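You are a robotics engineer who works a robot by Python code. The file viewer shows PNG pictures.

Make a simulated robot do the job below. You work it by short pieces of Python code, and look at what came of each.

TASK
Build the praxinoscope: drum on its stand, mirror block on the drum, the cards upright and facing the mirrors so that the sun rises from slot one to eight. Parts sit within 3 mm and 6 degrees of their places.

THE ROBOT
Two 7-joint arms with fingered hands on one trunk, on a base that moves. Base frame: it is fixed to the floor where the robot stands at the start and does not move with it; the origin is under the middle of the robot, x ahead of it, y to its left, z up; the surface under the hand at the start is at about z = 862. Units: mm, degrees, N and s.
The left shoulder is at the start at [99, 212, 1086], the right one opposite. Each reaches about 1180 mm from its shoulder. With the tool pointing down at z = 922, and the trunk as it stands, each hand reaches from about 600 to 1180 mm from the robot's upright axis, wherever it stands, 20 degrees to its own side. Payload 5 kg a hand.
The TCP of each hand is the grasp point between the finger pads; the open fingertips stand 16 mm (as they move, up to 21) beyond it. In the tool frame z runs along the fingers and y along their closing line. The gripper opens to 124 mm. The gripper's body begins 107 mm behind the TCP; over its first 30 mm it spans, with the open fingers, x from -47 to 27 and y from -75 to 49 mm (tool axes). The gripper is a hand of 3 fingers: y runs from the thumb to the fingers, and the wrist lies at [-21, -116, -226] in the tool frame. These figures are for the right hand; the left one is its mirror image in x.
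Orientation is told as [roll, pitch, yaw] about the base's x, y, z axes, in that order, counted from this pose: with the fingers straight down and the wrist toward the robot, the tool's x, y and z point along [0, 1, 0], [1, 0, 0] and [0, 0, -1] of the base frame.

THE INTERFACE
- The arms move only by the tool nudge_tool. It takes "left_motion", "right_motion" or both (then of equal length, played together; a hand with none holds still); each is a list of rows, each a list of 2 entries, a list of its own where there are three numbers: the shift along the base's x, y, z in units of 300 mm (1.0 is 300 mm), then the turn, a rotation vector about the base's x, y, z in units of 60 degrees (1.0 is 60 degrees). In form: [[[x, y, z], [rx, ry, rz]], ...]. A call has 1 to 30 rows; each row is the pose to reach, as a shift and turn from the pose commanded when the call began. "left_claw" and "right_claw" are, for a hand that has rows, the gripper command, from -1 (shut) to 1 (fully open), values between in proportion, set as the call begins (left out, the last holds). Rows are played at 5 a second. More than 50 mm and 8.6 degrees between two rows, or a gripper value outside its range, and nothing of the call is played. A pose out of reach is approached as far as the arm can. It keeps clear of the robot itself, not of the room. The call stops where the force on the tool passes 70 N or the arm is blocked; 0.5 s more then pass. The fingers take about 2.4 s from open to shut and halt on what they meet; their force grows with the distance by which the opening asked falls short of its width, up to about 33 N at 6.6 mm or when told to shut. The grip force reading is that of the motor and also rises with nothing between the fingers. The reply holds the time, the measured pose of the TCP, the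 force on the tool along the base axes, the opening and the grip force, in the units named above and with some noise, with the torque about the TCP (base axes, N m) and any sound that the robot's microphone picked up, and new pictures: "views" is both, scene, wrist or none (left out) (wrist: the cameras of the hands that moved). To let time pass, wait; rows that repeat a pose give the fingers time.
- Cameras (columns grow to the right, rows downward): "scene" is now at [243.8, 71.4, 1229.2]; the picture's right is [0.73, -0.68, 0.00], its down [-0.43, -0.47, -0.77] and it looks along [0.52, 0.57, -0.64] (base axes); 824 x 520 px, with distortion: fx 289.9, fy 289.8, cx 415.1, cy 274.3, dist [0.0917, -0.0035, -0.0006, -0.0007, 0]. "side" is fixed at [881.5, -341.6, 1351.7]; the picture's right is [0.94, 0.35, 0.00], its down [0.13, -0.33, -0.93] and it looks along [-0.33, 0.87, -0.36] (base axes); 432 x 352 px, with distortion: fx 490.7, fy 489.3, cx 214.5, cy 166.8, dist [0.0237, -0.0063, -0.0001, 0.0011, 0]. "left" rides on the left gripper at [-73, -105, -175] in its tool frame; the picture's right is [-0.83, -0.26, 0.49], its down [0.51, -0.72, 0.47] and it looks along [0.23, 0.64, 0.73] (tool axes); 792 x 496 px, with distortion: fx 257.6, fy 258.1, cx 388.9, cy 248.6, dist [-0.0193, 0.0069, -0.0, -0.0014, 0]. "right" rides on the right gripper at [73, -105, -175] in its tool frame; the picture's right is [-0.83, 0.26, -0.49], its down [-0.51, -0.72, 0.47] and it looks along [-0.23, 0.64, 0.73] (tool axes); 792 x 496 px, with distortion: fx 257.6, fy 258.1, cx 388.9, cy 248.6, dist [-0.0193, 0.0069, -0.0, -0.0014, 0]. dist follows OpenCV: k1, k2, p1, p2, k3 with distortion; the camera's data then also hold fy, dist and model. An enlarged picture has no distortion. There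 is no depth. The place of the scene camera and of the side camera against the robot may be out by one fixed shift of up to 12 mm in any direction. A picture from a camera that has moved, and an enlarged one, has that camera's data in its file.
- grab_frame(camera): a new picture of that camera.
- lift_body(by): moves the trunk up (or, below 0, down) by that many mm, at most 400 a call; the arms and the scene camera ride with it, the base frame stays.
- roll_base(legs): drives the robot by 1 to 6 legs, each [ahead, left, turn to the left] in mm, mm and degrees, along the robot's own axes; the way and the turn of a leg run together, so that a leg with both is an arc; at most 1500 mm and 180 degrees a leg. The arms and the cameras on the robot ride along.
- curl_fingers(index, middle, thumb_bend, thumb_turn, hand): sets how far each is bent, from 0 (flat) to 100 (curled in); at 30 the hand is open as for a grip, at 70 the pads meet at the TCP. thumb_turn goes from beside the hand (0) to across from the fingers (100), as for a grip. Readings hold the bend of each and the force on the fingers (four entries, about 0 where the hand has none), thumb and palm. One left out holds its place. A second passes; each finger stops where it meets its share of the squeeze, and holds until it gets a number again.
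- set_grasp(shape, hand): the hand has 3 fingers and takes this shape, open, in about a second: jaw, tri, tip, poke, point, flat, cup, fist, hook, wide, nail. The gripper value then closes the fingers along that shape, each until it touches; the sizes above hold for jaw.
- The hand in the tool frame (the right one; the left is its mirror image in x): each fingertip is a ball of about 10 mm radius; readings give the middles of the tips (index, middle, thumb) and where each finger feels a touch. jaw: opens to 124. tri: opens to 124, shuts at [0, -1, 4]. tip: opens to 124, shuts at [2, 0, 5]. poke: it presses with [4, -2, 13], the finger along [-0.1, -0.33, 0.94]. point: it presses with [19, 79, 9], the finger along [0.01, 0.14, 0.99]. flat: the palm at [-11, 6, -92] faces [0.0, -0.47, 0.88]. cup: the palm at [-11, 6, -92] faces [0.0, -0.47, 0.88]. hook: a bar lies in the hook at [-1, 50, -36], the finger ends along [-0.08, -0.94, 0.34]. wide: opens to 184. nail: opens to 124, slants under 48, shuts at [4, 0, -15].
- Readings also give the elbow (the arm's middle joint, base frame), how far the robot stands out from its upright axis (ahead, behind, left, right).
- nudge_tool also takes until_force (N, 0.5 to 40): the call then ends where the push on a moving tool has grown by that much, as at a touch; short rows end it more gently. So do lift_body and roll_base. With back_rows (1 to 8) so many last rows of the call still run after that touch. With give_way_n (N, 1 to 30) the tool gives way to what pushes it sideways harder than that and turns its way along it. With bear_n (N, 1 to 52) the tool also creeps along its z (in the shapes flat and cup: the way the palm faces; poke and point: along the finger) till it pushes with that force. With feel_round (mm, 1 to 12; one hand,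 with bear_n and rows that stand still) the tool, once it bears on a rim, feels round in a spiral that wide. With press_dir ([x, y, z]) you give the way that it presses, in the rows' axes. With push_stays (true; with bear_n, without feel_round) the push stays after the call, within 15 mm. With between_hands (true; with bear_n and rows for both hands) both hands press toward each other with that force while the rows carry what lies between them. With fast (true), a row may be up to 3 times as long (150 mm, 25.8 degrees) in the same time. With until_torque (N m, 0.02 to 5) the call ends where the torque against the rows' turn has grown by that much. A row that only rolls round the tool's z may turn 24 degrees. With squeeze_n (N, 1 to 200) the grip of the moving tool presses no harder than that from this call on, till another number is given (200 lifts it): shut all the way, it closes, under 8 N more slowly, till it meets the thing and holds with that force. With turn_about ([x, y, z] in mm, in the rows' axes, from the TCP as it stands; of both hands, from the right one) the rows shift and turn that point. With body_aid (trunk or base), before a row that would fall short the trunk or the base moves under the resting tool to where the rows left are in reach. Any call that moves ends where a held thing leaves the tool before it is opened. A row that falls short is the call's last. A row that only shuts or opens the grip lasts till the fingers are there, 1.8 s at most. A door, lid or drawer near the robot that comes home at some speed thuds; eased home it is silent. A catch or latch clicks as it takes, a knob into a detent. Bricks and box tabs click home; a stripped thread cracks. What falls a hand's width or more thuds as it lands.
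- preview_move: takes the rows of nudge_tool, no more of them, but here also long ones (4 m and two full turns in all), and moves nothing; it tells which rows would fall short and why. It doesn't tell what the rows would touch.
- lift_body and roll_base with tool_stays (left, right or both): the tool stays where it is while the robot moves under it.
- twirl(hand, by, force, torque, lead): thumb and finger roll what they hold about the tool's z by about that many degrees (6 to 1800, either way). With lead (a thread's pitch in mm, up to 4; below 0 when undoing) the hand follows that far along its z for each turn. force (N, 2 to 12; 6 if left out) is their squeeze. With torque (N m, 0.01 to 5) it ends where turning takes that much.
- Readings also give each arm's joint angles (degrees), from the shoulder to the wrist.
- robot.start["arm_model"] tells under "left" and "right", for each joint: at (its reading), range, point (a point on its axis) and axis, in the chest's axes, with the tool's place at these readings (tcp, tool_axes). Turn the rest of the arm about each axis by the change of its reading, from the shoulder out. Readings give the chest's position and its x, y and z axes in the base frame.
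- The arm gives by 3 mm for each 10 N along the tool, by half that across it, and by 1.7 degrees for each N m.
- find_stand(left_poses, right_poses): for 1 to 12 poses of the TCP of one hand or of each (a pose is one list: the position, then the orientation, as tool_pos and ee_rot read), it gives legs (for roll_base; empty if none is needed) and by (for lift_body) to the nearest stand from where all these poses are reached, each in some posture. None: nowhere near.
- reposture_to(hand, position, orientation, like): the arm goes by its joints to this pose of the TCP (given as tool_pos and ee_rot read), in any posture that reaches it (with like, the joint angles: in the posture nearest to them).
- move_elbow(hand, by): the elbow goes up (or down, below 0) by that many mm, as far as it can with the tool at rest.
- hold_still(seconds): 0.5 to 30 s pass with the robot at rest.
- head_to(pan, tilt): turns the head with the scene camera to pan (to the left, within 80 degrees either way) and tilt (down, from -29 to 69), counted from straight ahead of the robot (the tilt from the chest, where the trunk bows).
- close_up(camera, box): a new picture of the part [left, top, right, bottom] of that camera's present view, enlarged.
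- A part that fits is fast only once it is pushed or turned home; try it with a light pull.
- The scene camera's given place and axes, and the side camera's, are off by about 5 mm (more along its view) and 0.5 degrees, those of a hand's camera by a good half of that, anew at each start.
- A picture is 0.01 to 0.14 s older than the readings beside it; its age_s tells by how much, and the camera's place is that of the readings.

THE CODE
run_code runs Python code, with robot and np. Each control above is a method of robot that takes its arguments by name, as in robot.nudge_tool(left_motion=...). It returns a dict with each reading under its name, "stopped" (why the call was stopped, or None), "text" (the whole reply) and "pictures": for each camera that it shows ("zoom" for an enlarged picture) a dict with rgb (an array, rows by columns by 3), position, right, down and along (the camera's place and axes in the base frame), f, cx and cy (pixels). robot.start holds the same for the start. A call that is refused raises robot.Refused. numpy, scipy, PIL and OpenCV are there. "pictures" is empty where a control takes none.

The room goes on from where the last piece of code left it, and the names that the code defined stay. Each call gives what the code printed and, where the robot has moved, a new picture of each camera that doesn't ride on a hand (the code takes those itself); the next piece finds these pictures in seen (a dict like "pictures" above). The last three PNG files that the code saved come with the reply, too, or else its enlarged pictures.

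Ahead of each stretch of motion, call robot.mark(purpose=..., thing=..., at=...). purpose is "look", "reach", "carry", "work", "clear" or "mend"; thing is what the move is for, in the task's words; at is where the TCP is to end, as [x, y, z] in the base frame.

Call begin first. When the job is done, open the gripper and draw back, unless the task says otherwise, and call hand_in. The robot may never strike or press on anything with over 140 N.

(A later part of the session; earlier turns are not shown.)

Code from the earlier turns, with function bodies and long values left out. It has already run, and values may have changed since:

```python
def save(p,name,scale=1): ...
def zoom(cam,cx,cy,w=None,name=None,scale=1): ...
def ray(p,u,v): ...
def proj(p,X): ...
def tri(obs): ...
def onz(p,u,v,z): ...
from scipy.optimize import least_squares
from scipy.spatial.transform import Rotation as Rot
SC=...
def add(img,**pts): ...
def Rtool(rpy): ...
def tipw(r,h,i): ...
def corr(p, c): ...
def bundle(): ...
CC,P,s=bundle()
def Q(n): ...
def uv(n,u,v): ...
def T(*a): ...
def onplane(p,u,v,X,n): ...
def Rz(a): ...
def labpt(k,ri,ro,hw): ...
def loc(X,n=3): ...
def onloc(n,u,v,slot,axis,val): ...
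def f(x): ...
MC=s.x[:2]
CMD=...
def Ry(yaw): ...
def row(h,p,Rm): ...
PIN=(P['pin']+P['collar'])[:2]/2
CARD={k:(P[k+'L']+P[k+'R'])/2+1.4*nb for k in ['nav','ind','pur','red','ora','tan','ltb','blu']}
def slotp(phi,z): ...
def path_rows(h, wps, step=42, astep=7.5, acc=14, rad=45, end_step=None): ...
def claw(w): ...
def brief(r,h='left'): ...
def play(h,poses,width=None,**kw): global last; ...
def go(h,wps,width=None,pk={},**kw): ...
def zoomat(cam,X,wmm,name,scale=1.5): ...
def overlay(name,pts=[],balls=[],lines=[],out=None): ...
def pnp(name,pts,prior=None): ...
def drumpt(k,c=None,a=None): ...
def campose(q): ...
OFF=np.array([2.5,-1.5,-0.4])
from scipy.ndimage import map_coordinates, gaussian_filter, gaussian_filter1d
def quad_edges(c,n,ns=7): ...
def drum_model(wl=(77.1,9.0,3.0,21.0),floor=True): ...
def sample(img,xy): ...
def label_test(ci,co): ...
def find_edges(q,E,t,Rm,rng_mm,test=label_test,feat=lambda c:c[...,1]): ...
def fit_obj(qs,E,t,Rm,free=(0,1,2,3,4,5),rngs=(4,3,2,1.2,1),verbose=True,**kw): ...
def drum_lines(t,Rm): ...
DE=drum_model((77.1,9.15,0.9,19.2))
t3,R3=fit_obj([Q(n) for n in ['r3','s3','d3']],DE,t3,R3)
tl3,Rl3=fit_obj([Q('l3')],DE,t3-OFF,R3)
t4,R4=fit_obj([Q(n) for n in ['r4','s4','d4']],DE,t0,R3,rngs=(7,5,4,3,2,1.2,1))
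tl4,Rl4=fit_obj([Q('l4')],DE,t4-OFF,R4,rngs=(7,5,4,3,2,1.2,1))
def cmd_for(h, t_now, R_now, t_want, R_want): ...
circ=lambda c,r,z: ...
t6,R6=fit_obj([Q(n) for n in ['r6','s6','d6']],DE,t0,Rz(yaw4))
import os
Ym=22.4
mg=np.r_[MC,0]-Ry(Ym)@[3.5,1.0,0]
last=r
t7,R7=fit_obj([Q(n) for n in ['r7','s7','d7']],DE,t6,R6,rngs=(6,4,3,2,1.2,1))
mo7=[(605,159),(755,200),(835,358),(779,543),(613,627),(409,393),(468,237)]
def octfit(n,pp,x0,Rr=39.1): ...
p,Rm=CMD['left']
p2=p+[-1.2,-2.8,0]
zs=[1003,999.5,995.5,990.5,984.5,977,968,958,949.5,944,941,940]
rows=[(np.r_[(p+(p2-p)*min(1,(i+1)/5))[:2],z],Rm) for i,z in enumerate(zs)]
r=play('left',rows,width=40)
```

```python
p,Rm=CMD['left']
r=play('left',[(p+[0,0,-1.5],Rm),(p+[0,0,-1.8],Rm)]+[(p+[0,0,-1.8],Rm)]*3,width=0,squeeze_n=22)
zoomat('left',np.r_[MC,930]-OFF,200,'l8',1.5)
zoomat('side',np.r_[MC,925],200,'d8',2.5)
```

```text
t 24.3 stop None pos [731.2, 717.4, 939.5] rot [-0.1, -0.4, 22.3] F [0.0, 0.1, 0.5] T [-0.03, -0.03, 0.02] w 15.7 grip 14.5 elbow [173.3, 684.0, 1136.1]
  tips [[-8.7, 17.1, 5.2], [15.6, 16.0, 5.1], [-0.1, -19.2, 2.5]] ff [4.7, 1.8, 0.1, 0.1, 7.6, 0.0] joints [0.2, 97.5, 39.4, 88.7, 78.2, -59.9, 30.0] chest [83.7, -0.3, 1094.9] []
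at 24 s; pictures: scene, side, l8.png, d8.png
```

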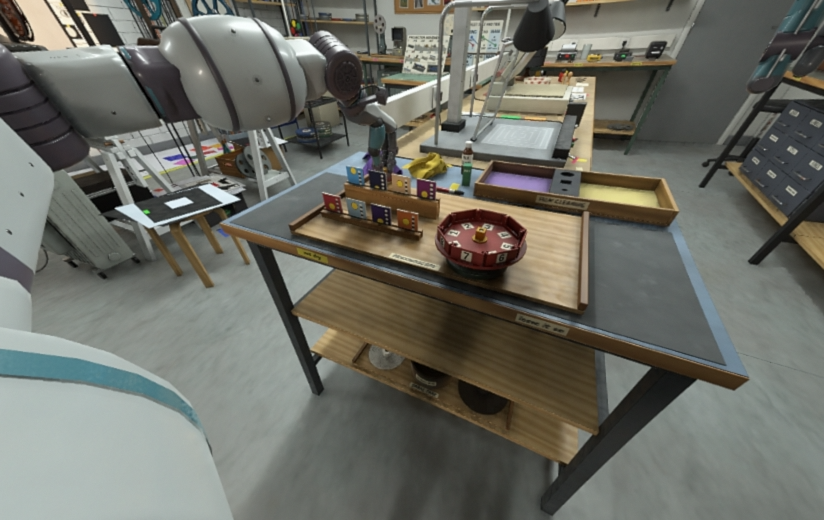

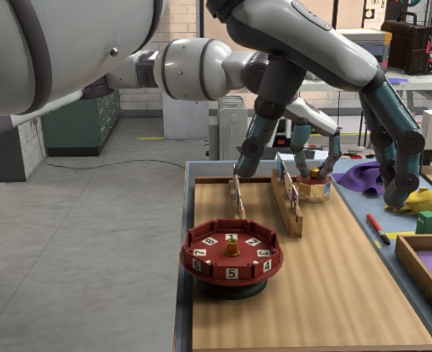

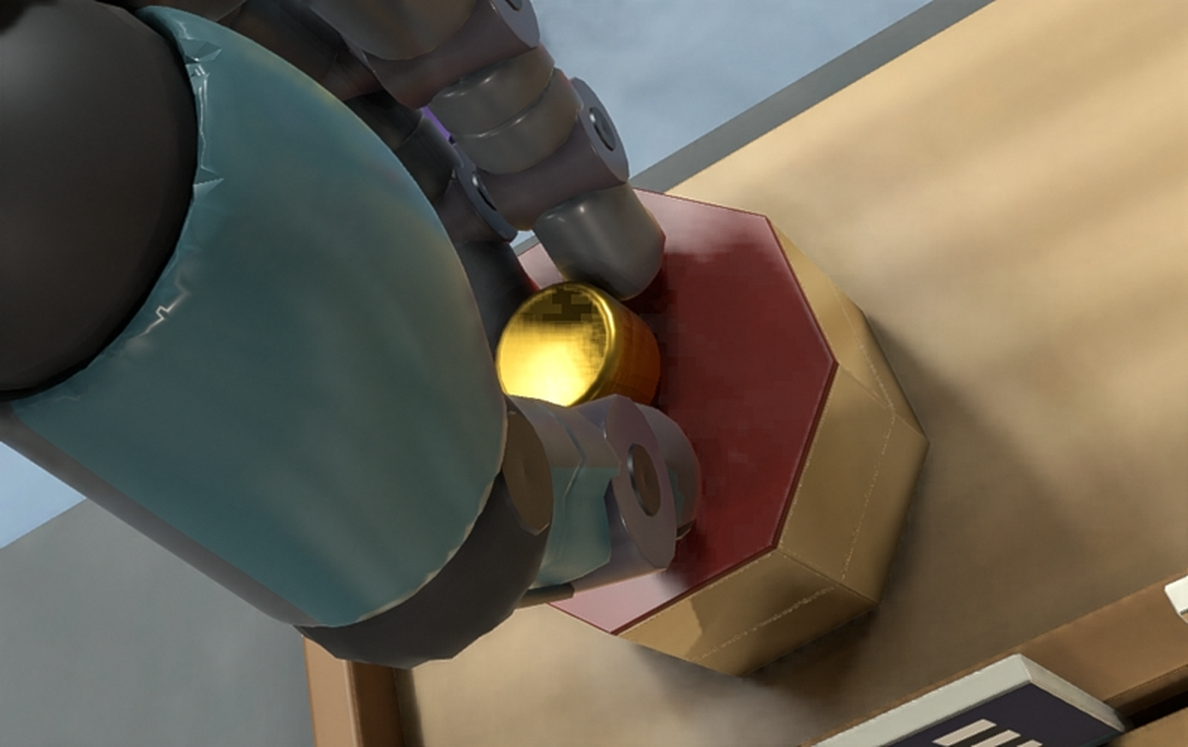

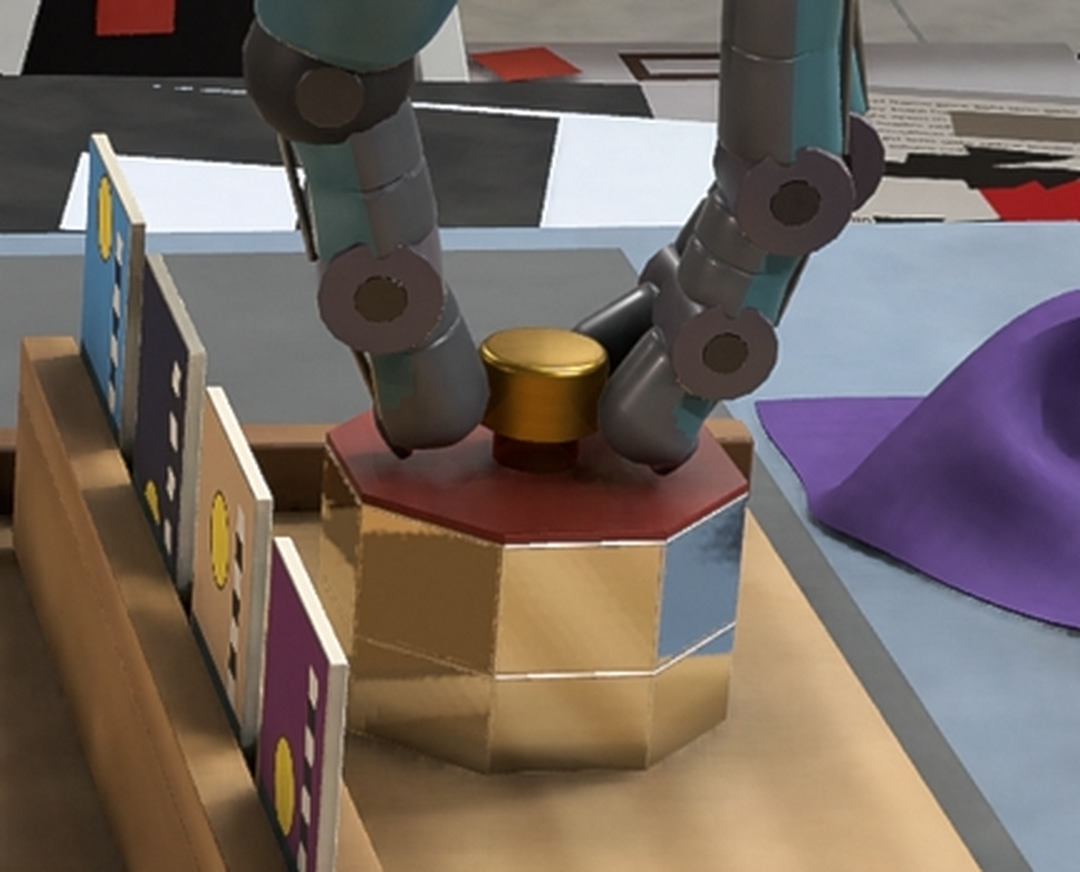

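```python
p,Rm=CMD['left']
AX=t7[:2].copy()   # drum axis
dR=Rz(19.2-24.1)
rel=np.r_[p[:2]+[2.7,0.5]-MC,0]           # TCP against the block's axis, as commanded
pe=np.r_[AX+(dR@rel)[:2]-np.array([1.6,-1.6]),p[2]+81]
robot.mark(purpose='carry',thing='mirror block onto the drum',at=[float(pe[0]),float(pe[1]),float(p[2]+54)])
r=go('left',[(p+[0,0,116],Rm,38),(np.r_[pe[:2],p[2]+112],dR@Rm,28),(pe,dR@Rm)],pk=dict(step=36,acc=7,end_step=3))
X=np.r_[AX,975]
for cam,n,s in [('side','d9',2.5),('scene','s9',1.5),('left','l9',1.5)]: zoomat(cam,X,190 if cam!='left' else 220,n,s)
```

```text
t 28.8 stop None pos [660.6, 335.3, 1021.6] rot [0.2, -0.2, 17.4] F [0.4, 0.4, -1.7] T [0.01, 0.02, 0.0] w 13.1 grip 22.0 elbow [239.9, 640.6, 1246.5]
  tips [[-8.2, 15.7, 4.7], [16.0, 15.9, 3.5], [-1.0, -15.3, 2.9]] ff [16.1, 8.2, 0.0, 0.0, 19.2, 0.1] joints [1.0, 112.8, 48.9, 125.8, 76.2, -75.9, 73.5] chest [83.7, -0.0, 1101.2] []
at 29 s; pictures: scene, side, d9.png, s9.png, l9.png
```

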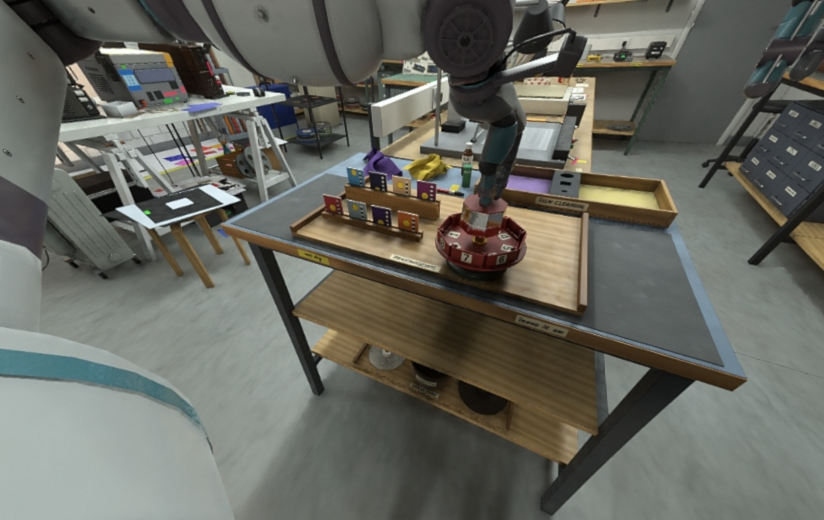

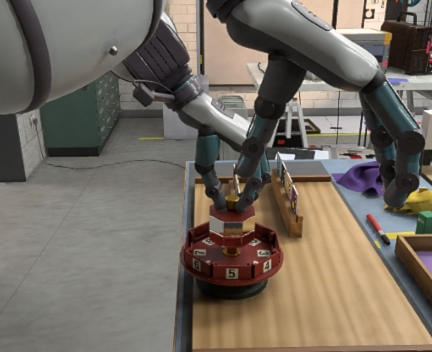

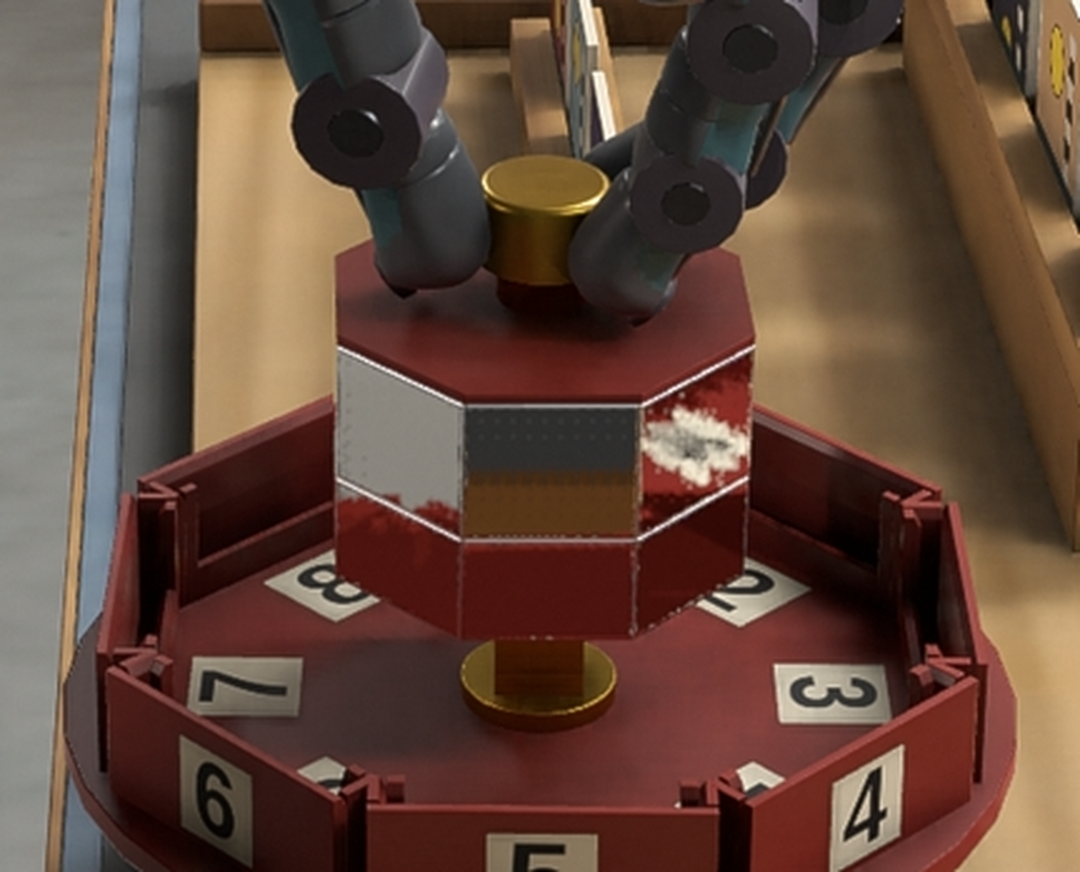

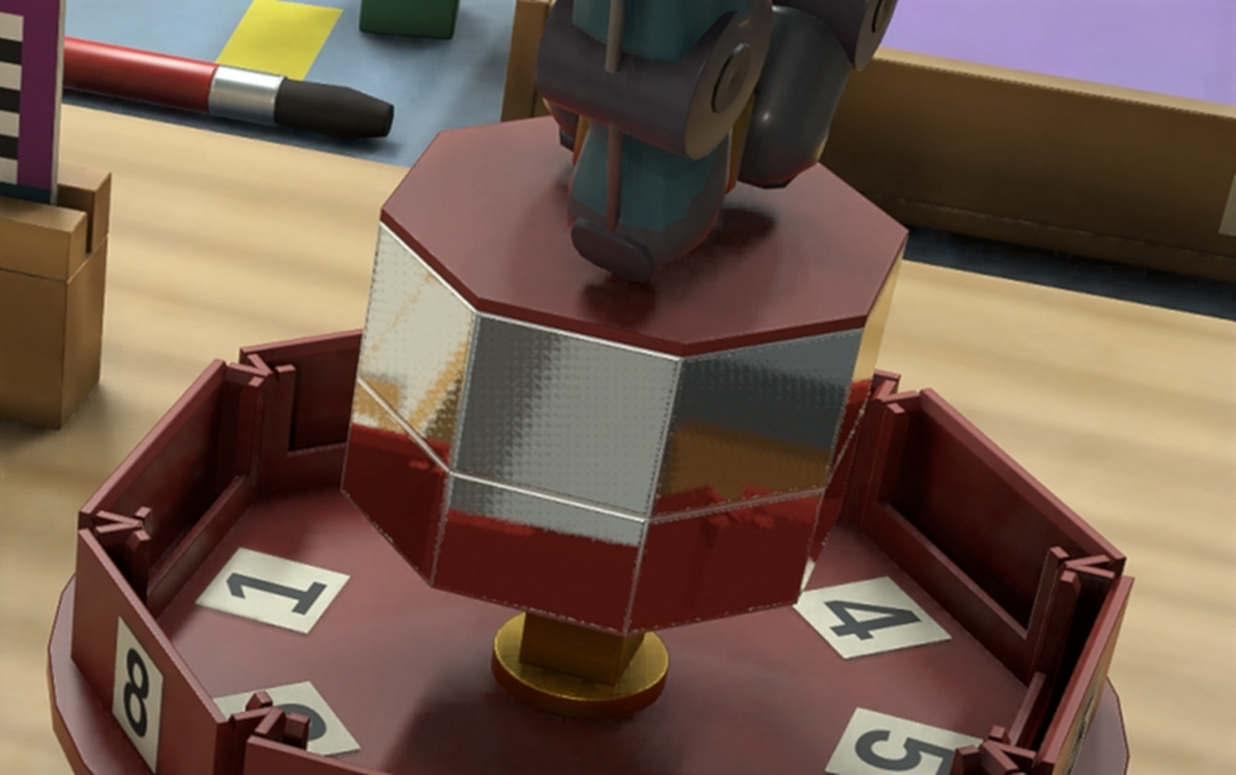

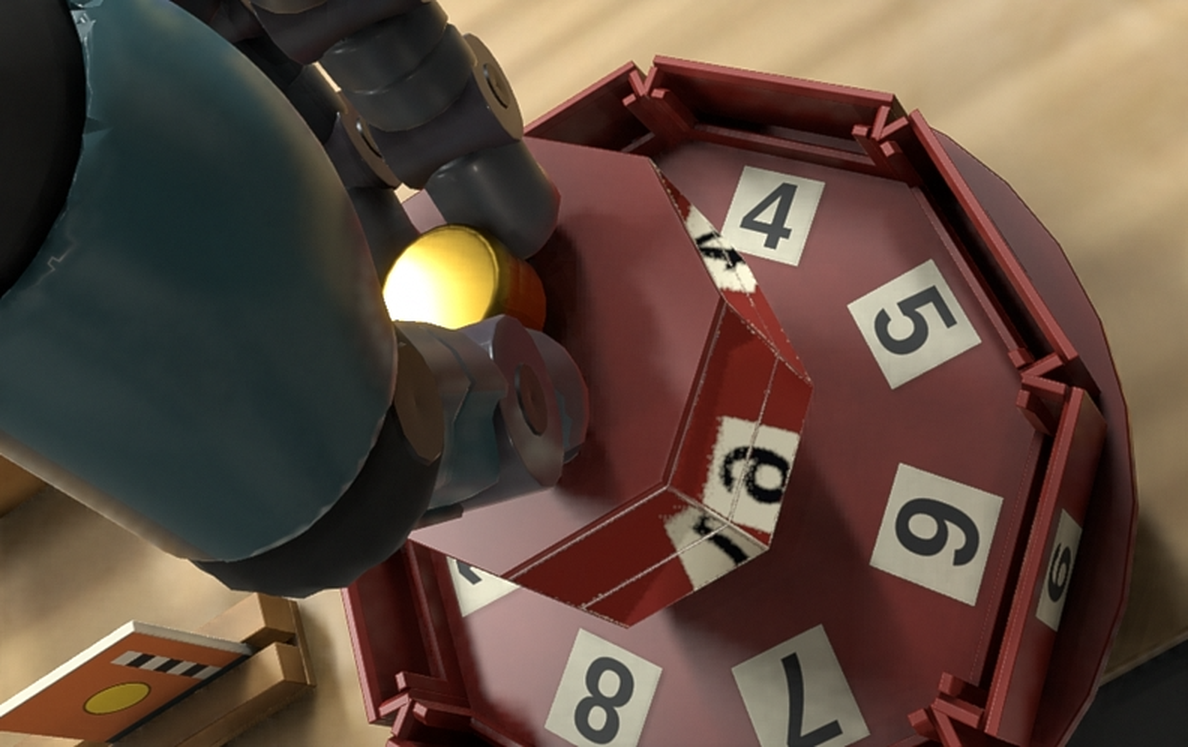

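```python
def register(n,t,Rm,free=(0,1,2),rngs=(4,3,2,1.2,1),lateral=True):
    # shift a camera so that the drum (known pose) fits its picture
    q=Q(n); t2,R2=fit_obj([q],DE,t,Rm,free=free,rngs=rngs); d=t2-t
    if lateral:
        w=t-q['position']; w/=np.linalg.norm(w); d=d-w*(d@w)
    q=dict(q); dR=Rm@R2.T; q['position']=t+dR@(q['position']-(t+d))
    for k in('right','down','along'): q[k]=dR@q[k]
    return q
qq={'d9':Q('d9'),'s9':register('s9',t7,R7),'l9':register('l9',t7,R7,free=range(6),lateral=False)}
register('d9',t7,R7)
mobs=[('d9',0,[(157.5,336,256),(-157.5,337,340),(-112.5,466,396),(-67.5,641,397),(-22.5,754,340),(22.5,739,255)]),
('d9',1,[(-157.5,337,347),(-112.5,465,405),(-67.5,640,406),(-22.5,754,347)]),('d9',2,[(-157.5,337,479),(-112.5,461,540),(-67.5,637,540),(-22.5,749,478)]),
('d9',3,[(-157.5,335,574),(-112.5,459,638),(-67.5,634,638),(-22.5,746,574)]),
('s9',0,[(67.5,439,131),(112.5,383,206),(157.5,478,297),(-157.5,684,341),(-112.5,864,316),(-67.5,908,231)]),
('s9',1,[(112.5,381,223),(157.5,477,314),(-157.5,681,358),(-112.5,862,331)]),('s9',2,[(112.5,358,380),(157.5,450,473),(-157.5,647,521),(-112.5,824,489)]),
('s9',3,[(112.5,342,489),(157.5,431,584),(-157.5,625,634),(-112.5,800,600)]),
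('l9',0,[(-22.5,648,156),(-67.5,719,298),(-112.5,664,483),(-157.5,500,575)]),('l9',3,[(-67.5,812,381),(-112.5,769,548),(-157.5,627,627)])]
def mfit(mobs,qq):
    def f(x):
        Rm=Rot.from_euler('xyz',x[3:6],degrees=True).as_matrix(); lv=[x[7],x[8],x[9],0]; r=[]
        for n,l,pp in mobs:
            for a,u,v in pp: r+=list((proj(qq[n],x[:3]+Rm@Rz(a)@[x[6] if l else x[10],0,lv[l]])[0]+.5)*SC[n]-.5-[u,v])
        return r
    o=least_squares(f,[*AX,955,0,0,19,39.1,47,45,19,39.1]); return o.x,np.std(o.fun)
mx,sd=mfit(mobs,qq); print(mx,sd)
print(mfit([m for m in mobs if m[0]!='l9'],qq)); print(t7)
```

```text
n [113] med 0.064 pos [661.9  337.03 924.07] rpy [-0.05 -0.02 19.17]
  n [128] med 0.049 pos [661.9  338.93 924.55] rpy [ 0.09 -0.17 19.29]
  n [150] med 0.085 pos [663.13 336.84 924.06] rpy [-0.05 -0.02 19.17]
[660.34 339.9  953.34   1.74   1.2   14.4   37.38  47.4   46.52  20.4   36.64] 40.209409476856514
(array([661.44, 339.38, 955.11,   1.37,   0.59,  21.79,  39.02,  47.49,  45.27,  19.24,  38.96]), np.float64(1.328845935486757))
[662.67 337.58 923.52]
at 29 s; pictures: none, as the robot has not moved
```

```python
mobs2=[m if m[0]!='l9' else (m[0],m[1],[(a-45,u,v) for a,u,v in m[2]]) for m in mobs]
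mx,sd=mfit(mobs2,qq); print(mx,sd)
qq2=dict(qq); qq2['d9']=register('d9',t7,R7); print(mfit(mobs2,qq2))
```

```text
[661.41 339.39 955.12   1.34   0.59  21.78  39.06  47.48  45.27  19.24  38.97] 1.4361791838628075
  n [150] med 0.085 pos [663.13 336.84 924.06] rpy [-0.05 -0.02 19.17]
(array([661.28, 339.29, 955.18,   1.34,   0.61,  21.76,  39.04,  47.47,  45.24,  19.22,  38.94]), np.float64(1.4387442962383254))
at 29 s; pictures: none, as the robot has not moved
```

```python
Rmx=Rot.from_euler('xyz',mx[3:6],degrees=True).as_matrix()
pw,Rw=cmd_for('left',np.array([661.35,339.35,955.15]),Rmx,np.r_[AX,947.3],Rz(19.17))
r=go('left',[(pw,Rw)],pk=dict(step=5,acc=3,end_step=2))
def mirror_lines(t,Rm): return [np.array([Rm@Rz(22.5+45*k)@[39.03,0,z] for k in range(9)])+t for z in(0,19.23,45.25)]
def fit_mirror(qs,t,Rm,rngs=(3,2,1.2,0.8)):
    Xs=[];Ts=[];Ns=[]
    for k in range(8):
        a=Rz(22.5+45*k)@[39.03,0,0]; b=Rz(67.5+45*k)@[39.03,0,0]
        for z in(19.23,45.25):
            for s in np.linspace(.1,.9,9): Xs.append(a+(b-a)*s+[0,0,z]); Ts.append((b-a)/np.linalg.norm(b-a)); Ns.append(Rz(45+45*k)@[1,0,0])
        for z in np.linspace(2,43,14): Xs.append(a+[0,0,z]); Ts.append([0,0,1]); Ns.append(Rz(22.5+45*k)@[1,0,0])
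    Xs,Ts,Ns=map(np.array,(Xs,Ts,Ns)); t=np.array(t,float)
    for rg in rngs:
        M=[]
        for q in qs:
            X=Xs@Rm.T+t; v=q['position']-X; vis=np.where(np.sum(v*(Ns@Rm.T),1)/np.linalg.norm(v,axis=1)>0.4)[0]
            u=proj(q,X[vis]); tt=proj(q,X[vis]+.5*Ts[vis]@Rm.T)-u; tt/=np.linalg.norm(tt,axis=1)[:,None]; nn=np.c_[tt[:,1],-tt[:,0]]
            ppm=q['f']/((t-q['position'])@q['along']); ks=np.arange(-rg*ppm-3,rg*ppm+3,.5)
            pr=np.mean([sample(q['rgb'].astype(float),u[:,None]+nn[:,None]*ks[None,:,None]+tt[:,None]*o).min(-1) for o in(-2,-1,0,1,2)],0)
            pr=gaussian_filter1d(pr,1,axis=1); g=pr[:,4:-4]-np.maximum(pr[:,:-8],pr[:,8:]); k=g.argmax(1); ok=g.max(1)>6
            M.append((q,vis[ok],(u+nn*ks[k+4][:,None])[ok],nn[ok],ppm))
        upd=lambda x:(t+x[:3],Rot.from_rotvec(np.radians(x[3:])).as_matrix()@Rm)
        def f(x):
            t2,R2=upd(x); return np.concatenate([np.sum((proj(q,Xs[I]@R2.T+t2)-U)*n,1)/ppm for q,I,U,n,ppm in M]+[x*.003])
        o=least_squares(f,np.zeros(6),loss='cauchy',f_scale=rg/4); t,Rm=upd(o.x)
    print('  mirror n',[len(m[1]) for m in M],'med',round(float(np.median(abs(o.fun))),3),t,Rot.from_matrix(Rm).as_euler('xyz',degrees=True)); return t,Rm
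fit_mirror([qq2['d9'],qq2['s9']],mx[:3],Rmx)
X=np.r_[AX,955]
for cam,n,s in [('side','d10',2.5),('scene','s10',1.5)]: zoomat(cam,X,190,n,s)
tm,Rmm=fit_mirror([register('d10',t7,R7),register('s10',t7,R7)],np.r_[AX,947.3],Rz(19.17))
os.remove('s10.png'); overlay('d10',lines=mirror_lines(tm,Rmm))
```

```text
t 29.8 stop None pos [660.5, 335.1, 1012.7] rot [-1.3, -0.8, 14.7] F [0.0, -0.9, -1.7] T [0.01, 0.03, -0.01] w 13.1 grip 21.9 elbow [229.4, 650.5, 1230.2]
  tips [[-8.2, 15.7, 4.7], [16.0, 15.9, 3.5], [-1.0, -15.3, 2.9]] ff [16.2, 8.3, 0.0, 0.1, 19.3, 0.1] joints [0.7, 110.7, 48.6, 126.6, 75.2, -73.1, 71.2] chest [83.7, 0.2, 1101.1] []
  mirror n [73, 91] med 0.061 [661.23 339.25 955.32] [ 1.36  0.45 21.61]
  n [171] med 0.079 pos [663.12 336.77 924.1 ] rpy [-0.05 -0.02 19.17]
  n [146] med 0.097 pos [661.48 336.6  924.36] rpy [-0.05 -0.02 19.17]
  mirror n [80, 83] med 0.066 [661.61 337.93 946.06] [ 0.15  0.4  19.19]
at 30 s; pictures: scene, side, d10.png
```

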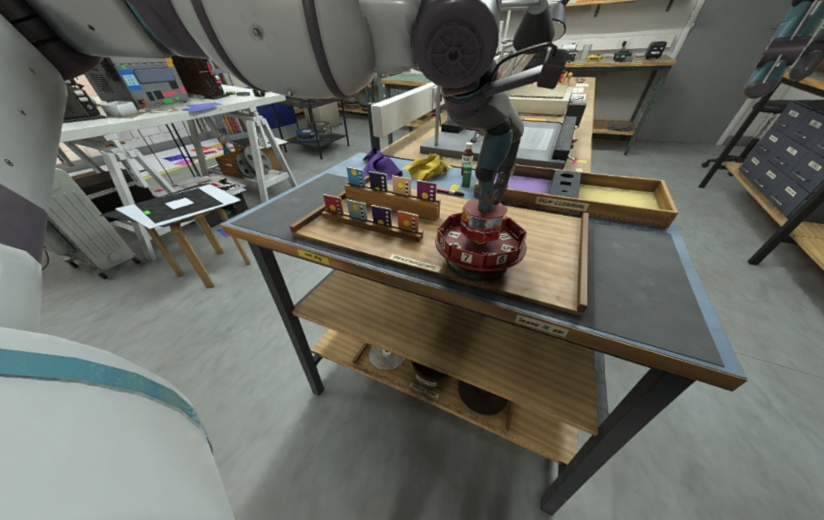

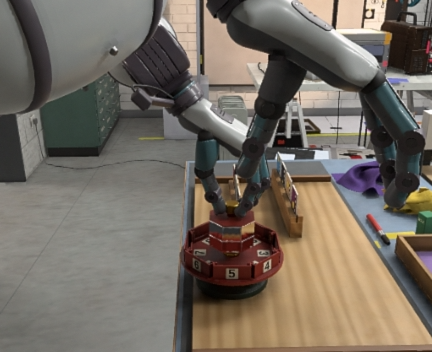

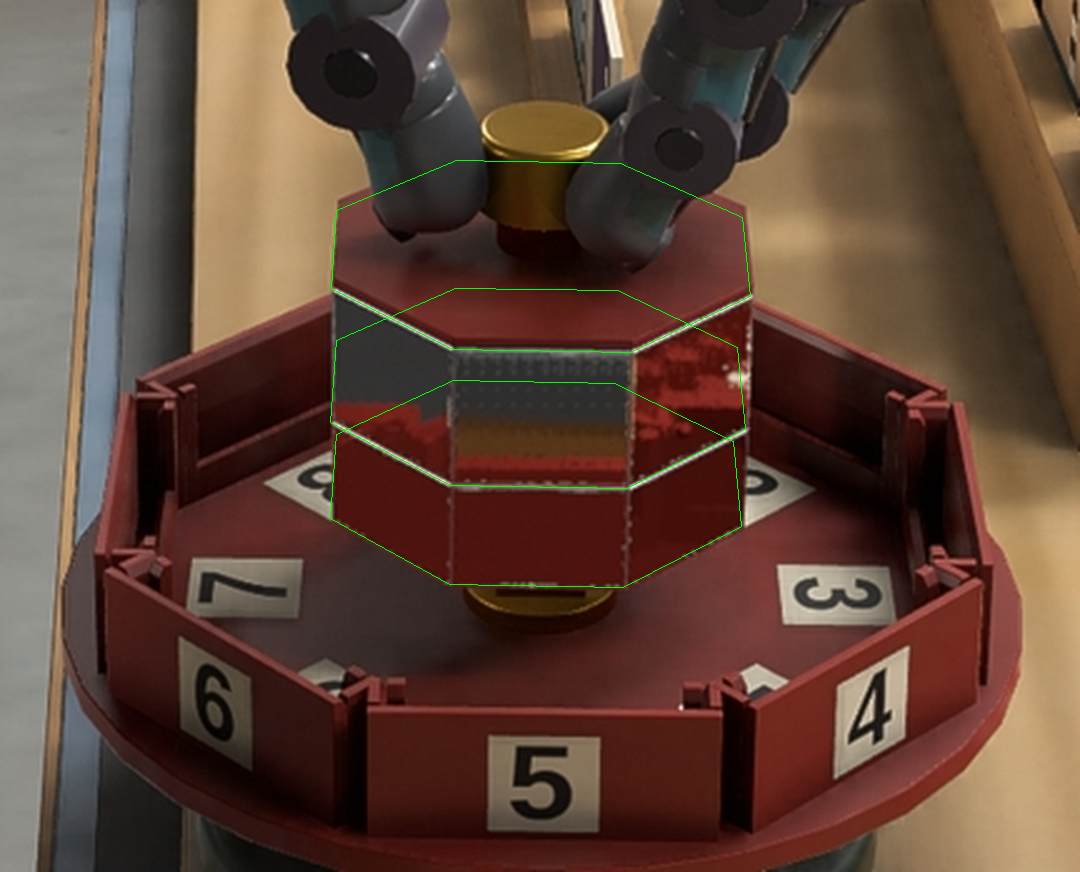

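```python
p,Rm=CMD['left']; p=p+[0.9,-0.45,0]
rows=[(p+[0,0,-z],Rm) for z in [0.3,1.5,3.5,6,9,12,15,17,18.5,19.5,20.5,21.2]]
r=play('left',rows,until_force=5)
t0=np.r_[AX,r['left_tool_pos'][2]-1012.7+946.06]
for cam,n,s in [('side','d11',2.5),('scene','s11',1.5)]: zoomat(cam,np.r_[AX,945],200,n,s)
t11,R11=fit_obj([Q('d11'),Q('s11')],DE,t7,R7)
tm,Rmm=fit_mirror([Q('d11'),Q('s11')],t0,Rz(19.17))
os.remove('s11.png'); overlay('d11',lines=mirror_lines(tm,Rmm))
```

```text
t 32.4 stop None pos [660.9, 334.9, 994.3] rot [-1.3, -0.8, 14.7] F [-0.1, 0.1, 2.4] T [0.0, -0.01, -0.01] w 13.2 grip 22.0 elbow [231.7, 651.6, 1225.5]
  tips [[-8.2, 15.7, 4.7], [16.0, 15.9, 3.5], [-1.0, -15.3, 2.9]] ff [15.9, 9.3, 0.1, 0.1, 20.1, 0.1] joints [-0.9, 110.4, 48.2, 127.2, 73.1, -72.2, 72.4] chest [83.7, 0.2, 1098.8] []
  n [164, 171] med 0.102 pos [662.78 337.66 923.51] rpy [-0.03 -0.04 19.19]
  mirror n [73, 76] med 0.089 [663.17 337.21 927.77] [-0.07 -0.1  18.23]
at 32 s; pictures: scene, side, d11.png
```

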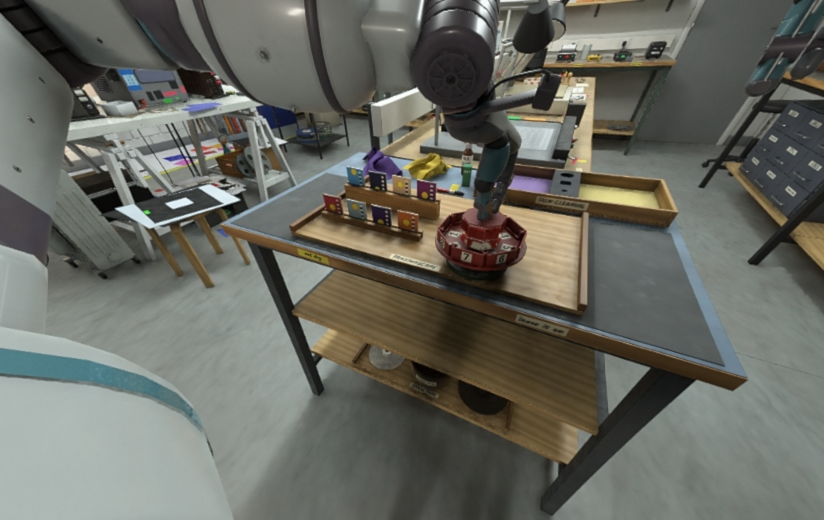

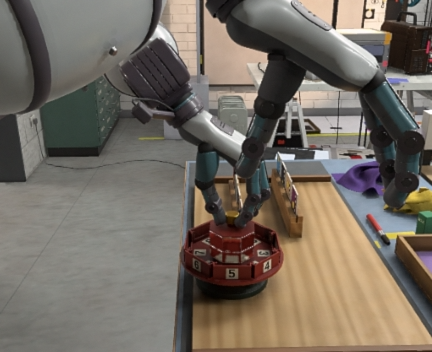

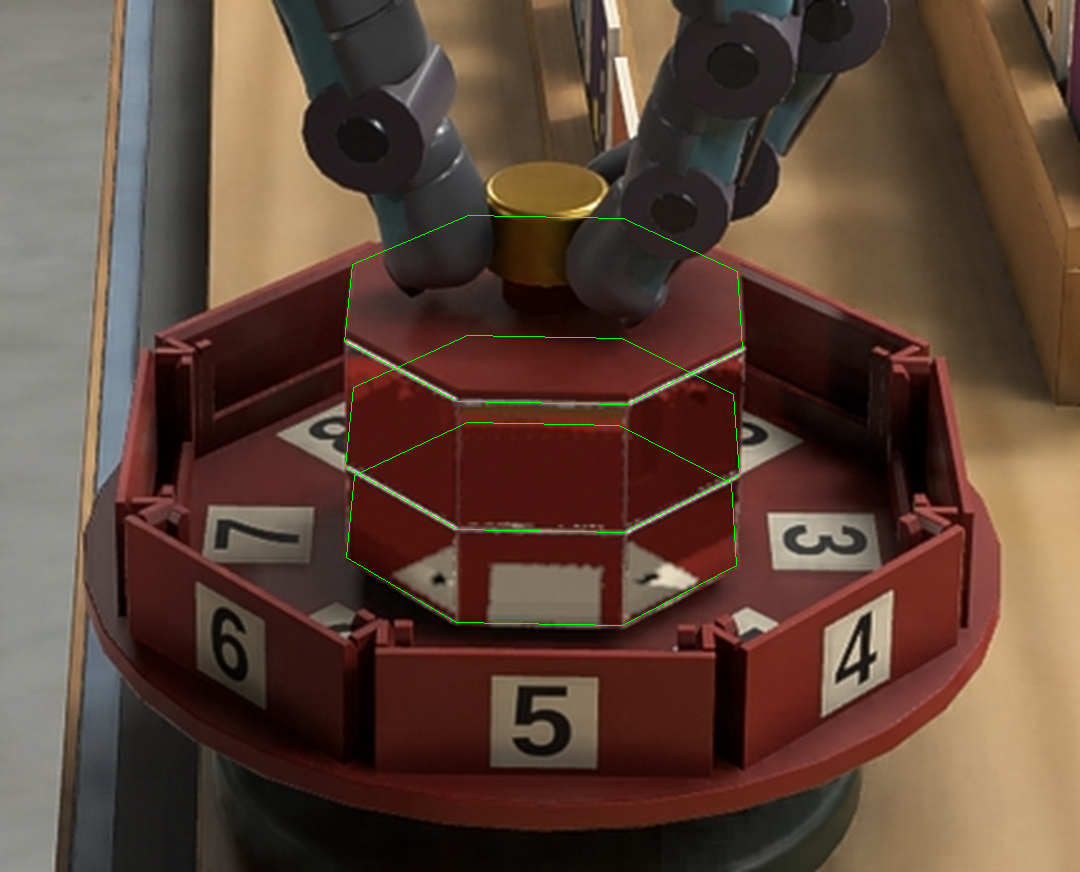

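```python
p,Rm=CMD['left']
robot.mark(purpose='clear',thing='mirror block',at=[float(p[0]),float(p[1]),1035.])
r=play('left',[(p+[0,0,1.0],Rm),(p+[0,0,1.5],Rm),(p+[0,0,1.8],Rm),(p+[0,0,2],Rm)],width=33)
YR=22.3
def offat(X): return np.array([2.0+0.004*(X[0]-700),-1.6+0.0065*(X[1]-400),-0.3])
INH=np.array([3.0,-0.4,-6.5])   # the card's top middle in the tool frame
def pickpose(k):
    X=CARD[k]-Ry(YR)@INH; return X-offat(X)
g=pickpose('pur'); print(g)
robot.mark(purpose='reach',thing='card 3 (purple)',at=[float(x) for x in g])
r=go('left',[(np.r_[p[:2],1045],Rm,24),(np.r_[g[:2],1030],Ry(YR),45),(g,Ry(YR))],pk=dict(step=38,acc=9,end_step=3))
zoomat('left',CARD['pur']+[0,0,-22],150,'l12',1.5)
zoomat('side',CARD['pur']+[0,0,-15],130,'d12',2.5); overlay('d12',balls=[(tipw(last,'left',i)+offat(g),10) for i in range(3)])
zoomat('scene',CARD['pur']+[0,0,-15],150,'s12',1.5); overlay('s12',pts=[P['purL'],P['purR']],balls=[(tipw(last,'left',i)+offat(g),10) for i in range(3)])
```

```text
t 33.7 stop None pos [660.2, 333.1, 993.7] rot [-1.3, -0.8, 14.7] F [0.4, -1.0, 0.3] T [0.04, 0.0, -0.05] w 34.1 grip 0.2 elbow [231.7, 651.6, 1225.5]
  tips [[-9.8, 27.0, 5.3], [15.0, 27.9, 3.8], [-0.5, -28.8, 3.9]] ff [0.1, 0.0, 0.1, 0.0, 0.1, 0.0] joints [-0.8, 110.5, 48.2, 127.4, 73.2, -72.3, 72.5] chest [83.9, 0.3, 1098.8] []
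[723.37 543.83 956.46]
t 36.6 stop None pos [722.8, 544.0, 957.9] rot [0.0, 0.1, 22.1] F [0.5, 0.8, 0.2] T [0.03, -0.01, -0.04] w 33.0 grip 0.0 elbow [196.4, 675.7, 1161.0]
  tips [[-8.8, 26.2, 4.4], [16.4, 25.3, 3.9], [-0.5, -28.8, 3.9]] ff [0.0, 0.0, 0.1, 0.0, 0.0, 0.0] joints [-2.8, 101.3, 44.1, 107.3, 71.3, -67.5, 52.5] chest [81.4, 1.3, 1098.7] []
at 37 s; pictures: scene, side, l12.png, d12.png, s12.png
```

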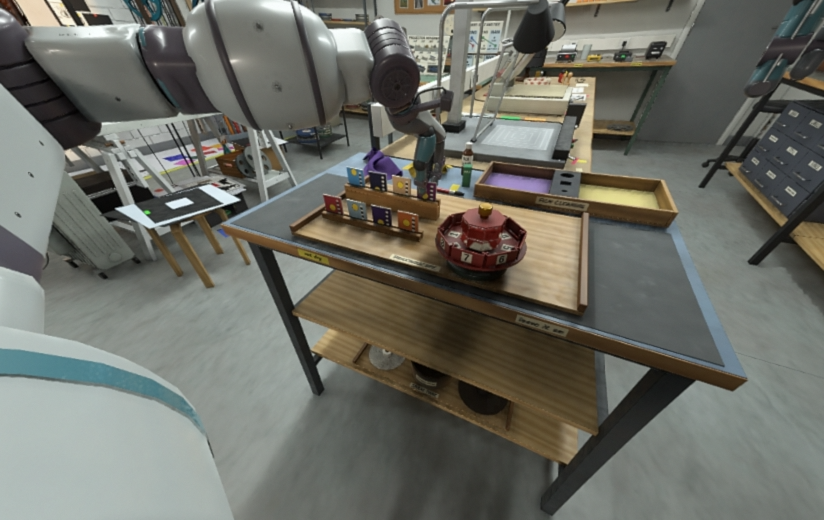

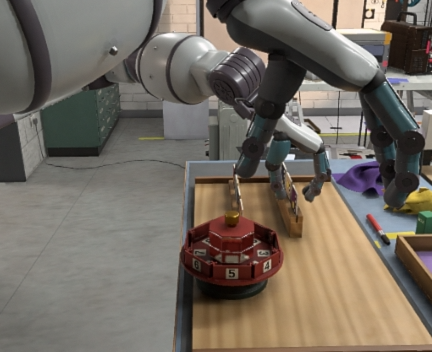

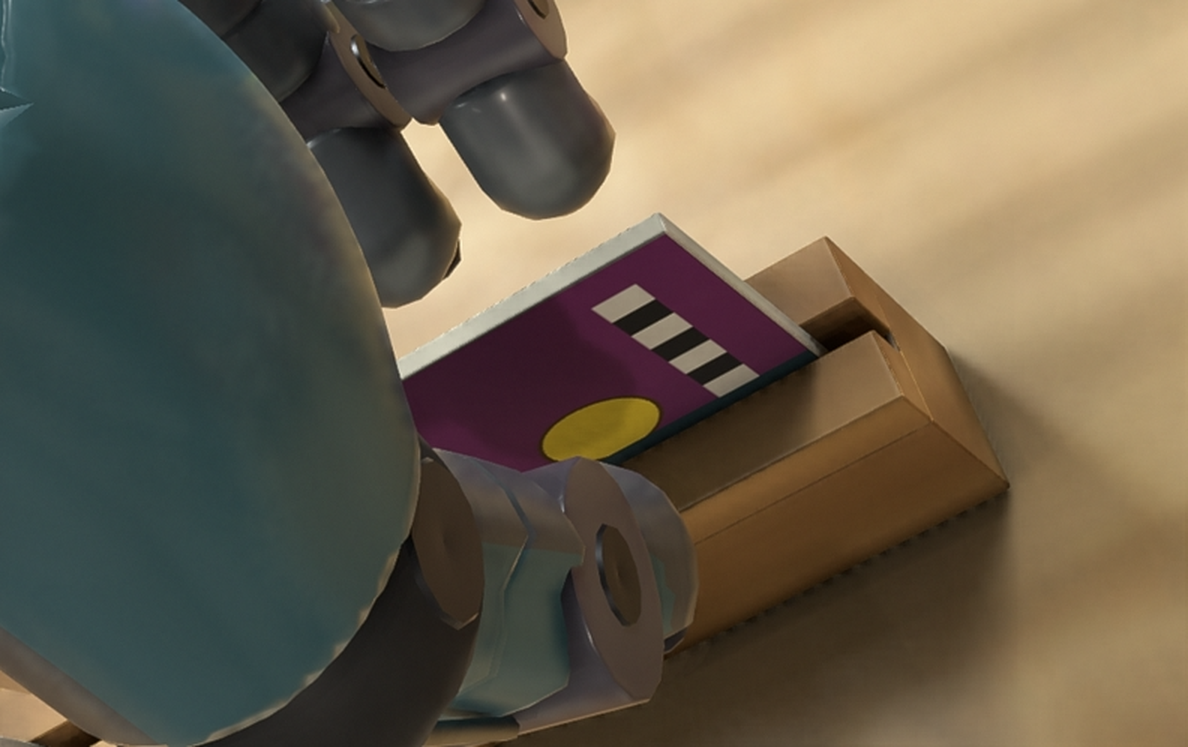

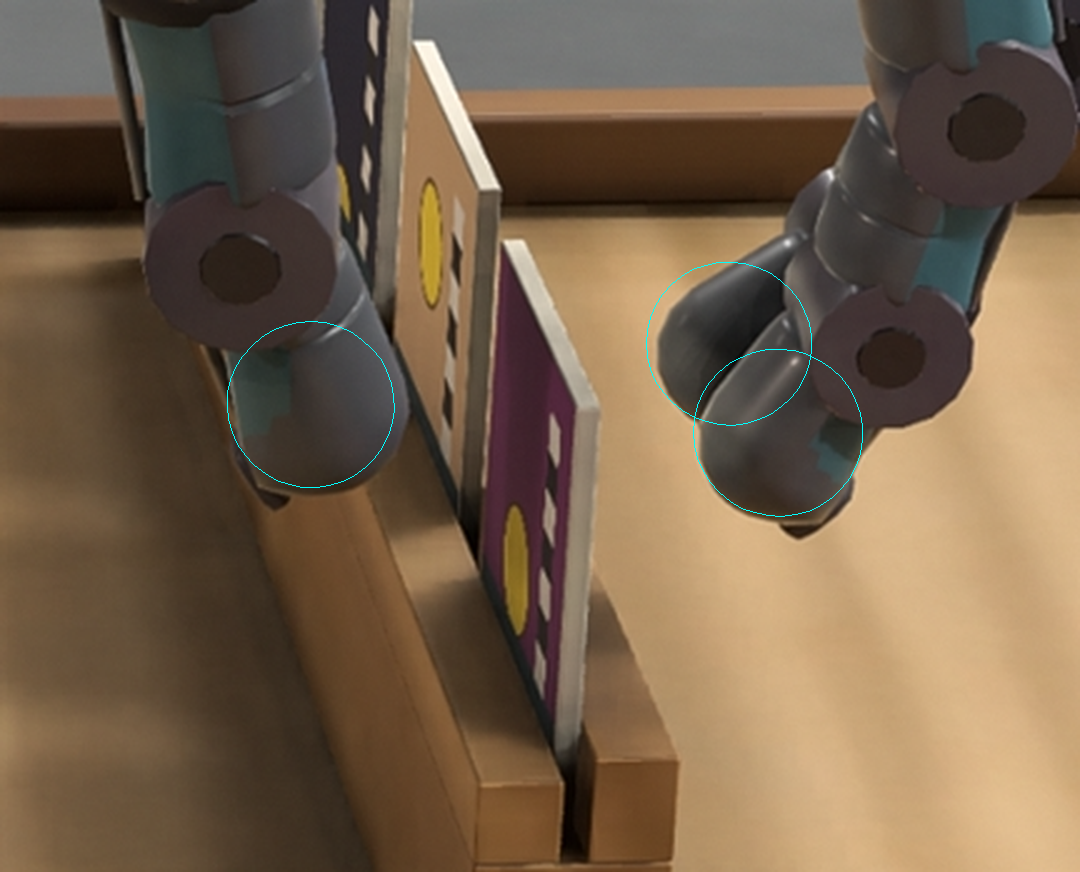

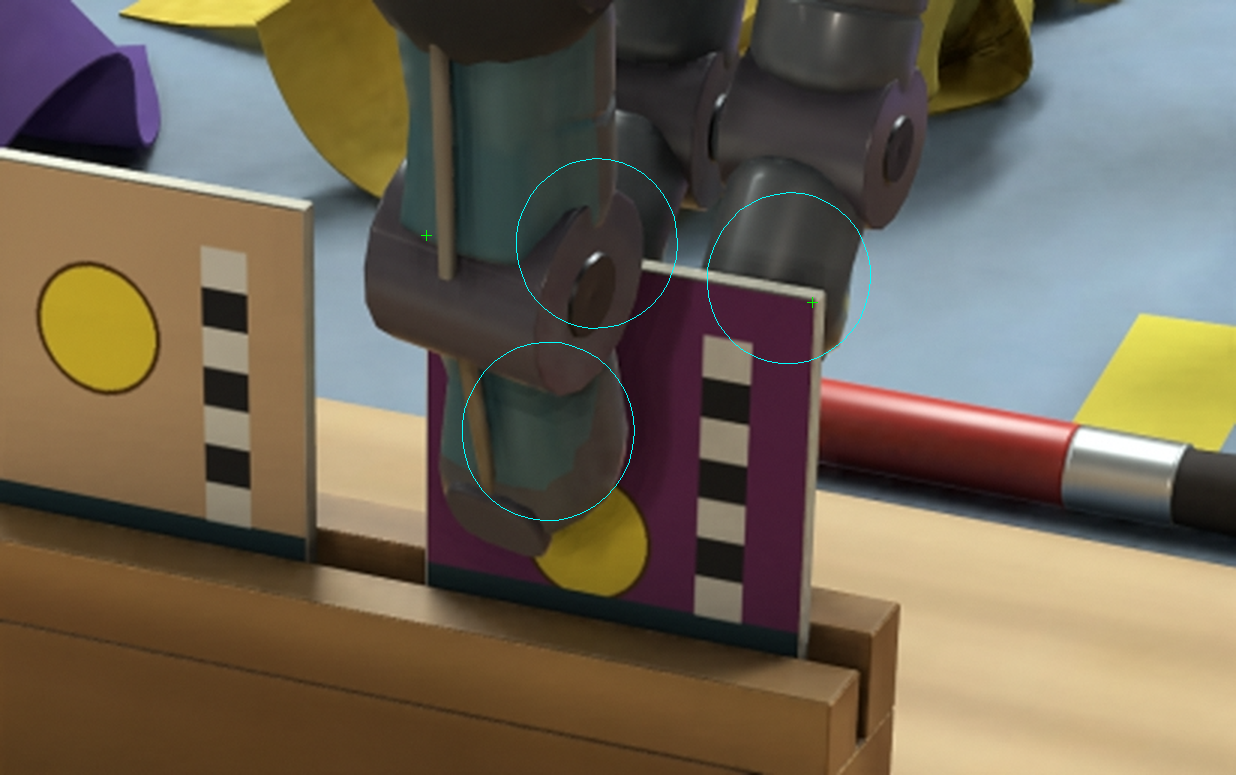

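```python
nb=Rz(YR)@[1,0,0]; tb=Rz(YR)@[0,1,0]
def cardloc(X,k): return Rz(-YR)@(X-(CARD[k]-[0,0,55]))
for nm,u,v,i in [('thumb',410,410,2),('index',700,445,0),('middle',657,355,1)]:
    tw=tipw(last,'left',i)+offat(g); print(nm,cardloc(onplane(*uv('d12',u,v),tw,tb),'pur'),cardloc(tw,'pur'))
for u,v in [(577,410),(599,408),(555,735),(580,735)]: print('edge',cardloc(onplane(*uv('d12',u,v),P['purR'],tb),'pur'))
for u,v in [(813,298),(703,335),(753,343),(701,377),(694,611),(743,620),(799,635),(799,656),(649,548),(603,597)]: print((u,v),cardloc(onplane(*uv('s12',u,v),P['purR'],nb),'pur'))
for u,v in [(305,210),(200,246),(247,253),(206,520),(251,527),(38,315),(159,340),(88,262),(108,393)]: print('tan',(u,v),cardloc(onplane(*uv('s12',u,v),P['tanR'],nb),'tan'))
for k,(u,v) in dict(blu=(381,108),nav=(590,265),tan=(795,218),pur=(1016,312),red=(189,423),ltb=(388,417),ind=(618,556),ora=(848,556)).items(): print(k,cardloc(onplane(*uv('s_cards',u,v),P[k+'R'],nb),k))
```

```text
thumb [-16.79  -3.02  45.21] [-28.88  -3.02  46.09]
index [ 16.79 -11.51  44.01] [ 26.09 -11.51  45.5 ]
middle [16.5  13.69 44.57] [25.28 13.69 46.  ]
edge [ -1.18 -24.86  54.93]
edge [  1.42 -24.86  55.15]
edge [ -1.24 -24.86  12.24]
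edge [  1.77 -24.86  12.2 ]
(813, 298) [ -1.36 -24.88  55.6 ]
(703, 335) [ -1.36 -11.2   48.73]
(753, 343) [ -1.36 -17.59  48.85]
(701, 377) [ -1.36 -11.13  43.51]
(694, 611) [ -1.36 -11.27  13.59]
(743, 620) [ -1.36 -17.74  13.67]
(799, 635) [ -1.36 -25.12  13.14]
(799, 656) [ -1.36 -25.25  10.41]
(649, 548) [-1.36 -5.08 20.64]
(603, 597) [-1.36  0.84 13.08]
tan (305, 210) [ -1.55 -25.35  55.56]
tan (200, 246) [ -1.55 -11.05  48.71]
tan (247, 253) [ -1.55 -17.44  48.89]
tan (206, 520) [ -1.55 -11.03  13.11]
tan (251, 527) [ -1.55 -17.35  13.35]
tan (38, 315) [-1.55 11.82 36.04]
tan (159, 340) [-1.55 -5.06 35.71]
tan (88, 262) [-1.55  4.5  44.09]
tan (108, 393) [-1.55  2.32 27.52]
blu [-1.27  3.91 45.9 ]
nav [-1.46  4.29 10.31]
tan [-1.55  3.51 35.85]
pur [-1.36  3.6  20.76]
red [-1.3   4.32 25.15]
ltb [-1.44  4.17 40.76]
ind [-1.47  3.96 15.22]
ora [-1.37  3.91 30.55]
at 37 s; pictures: none, as the robot has not moved
```

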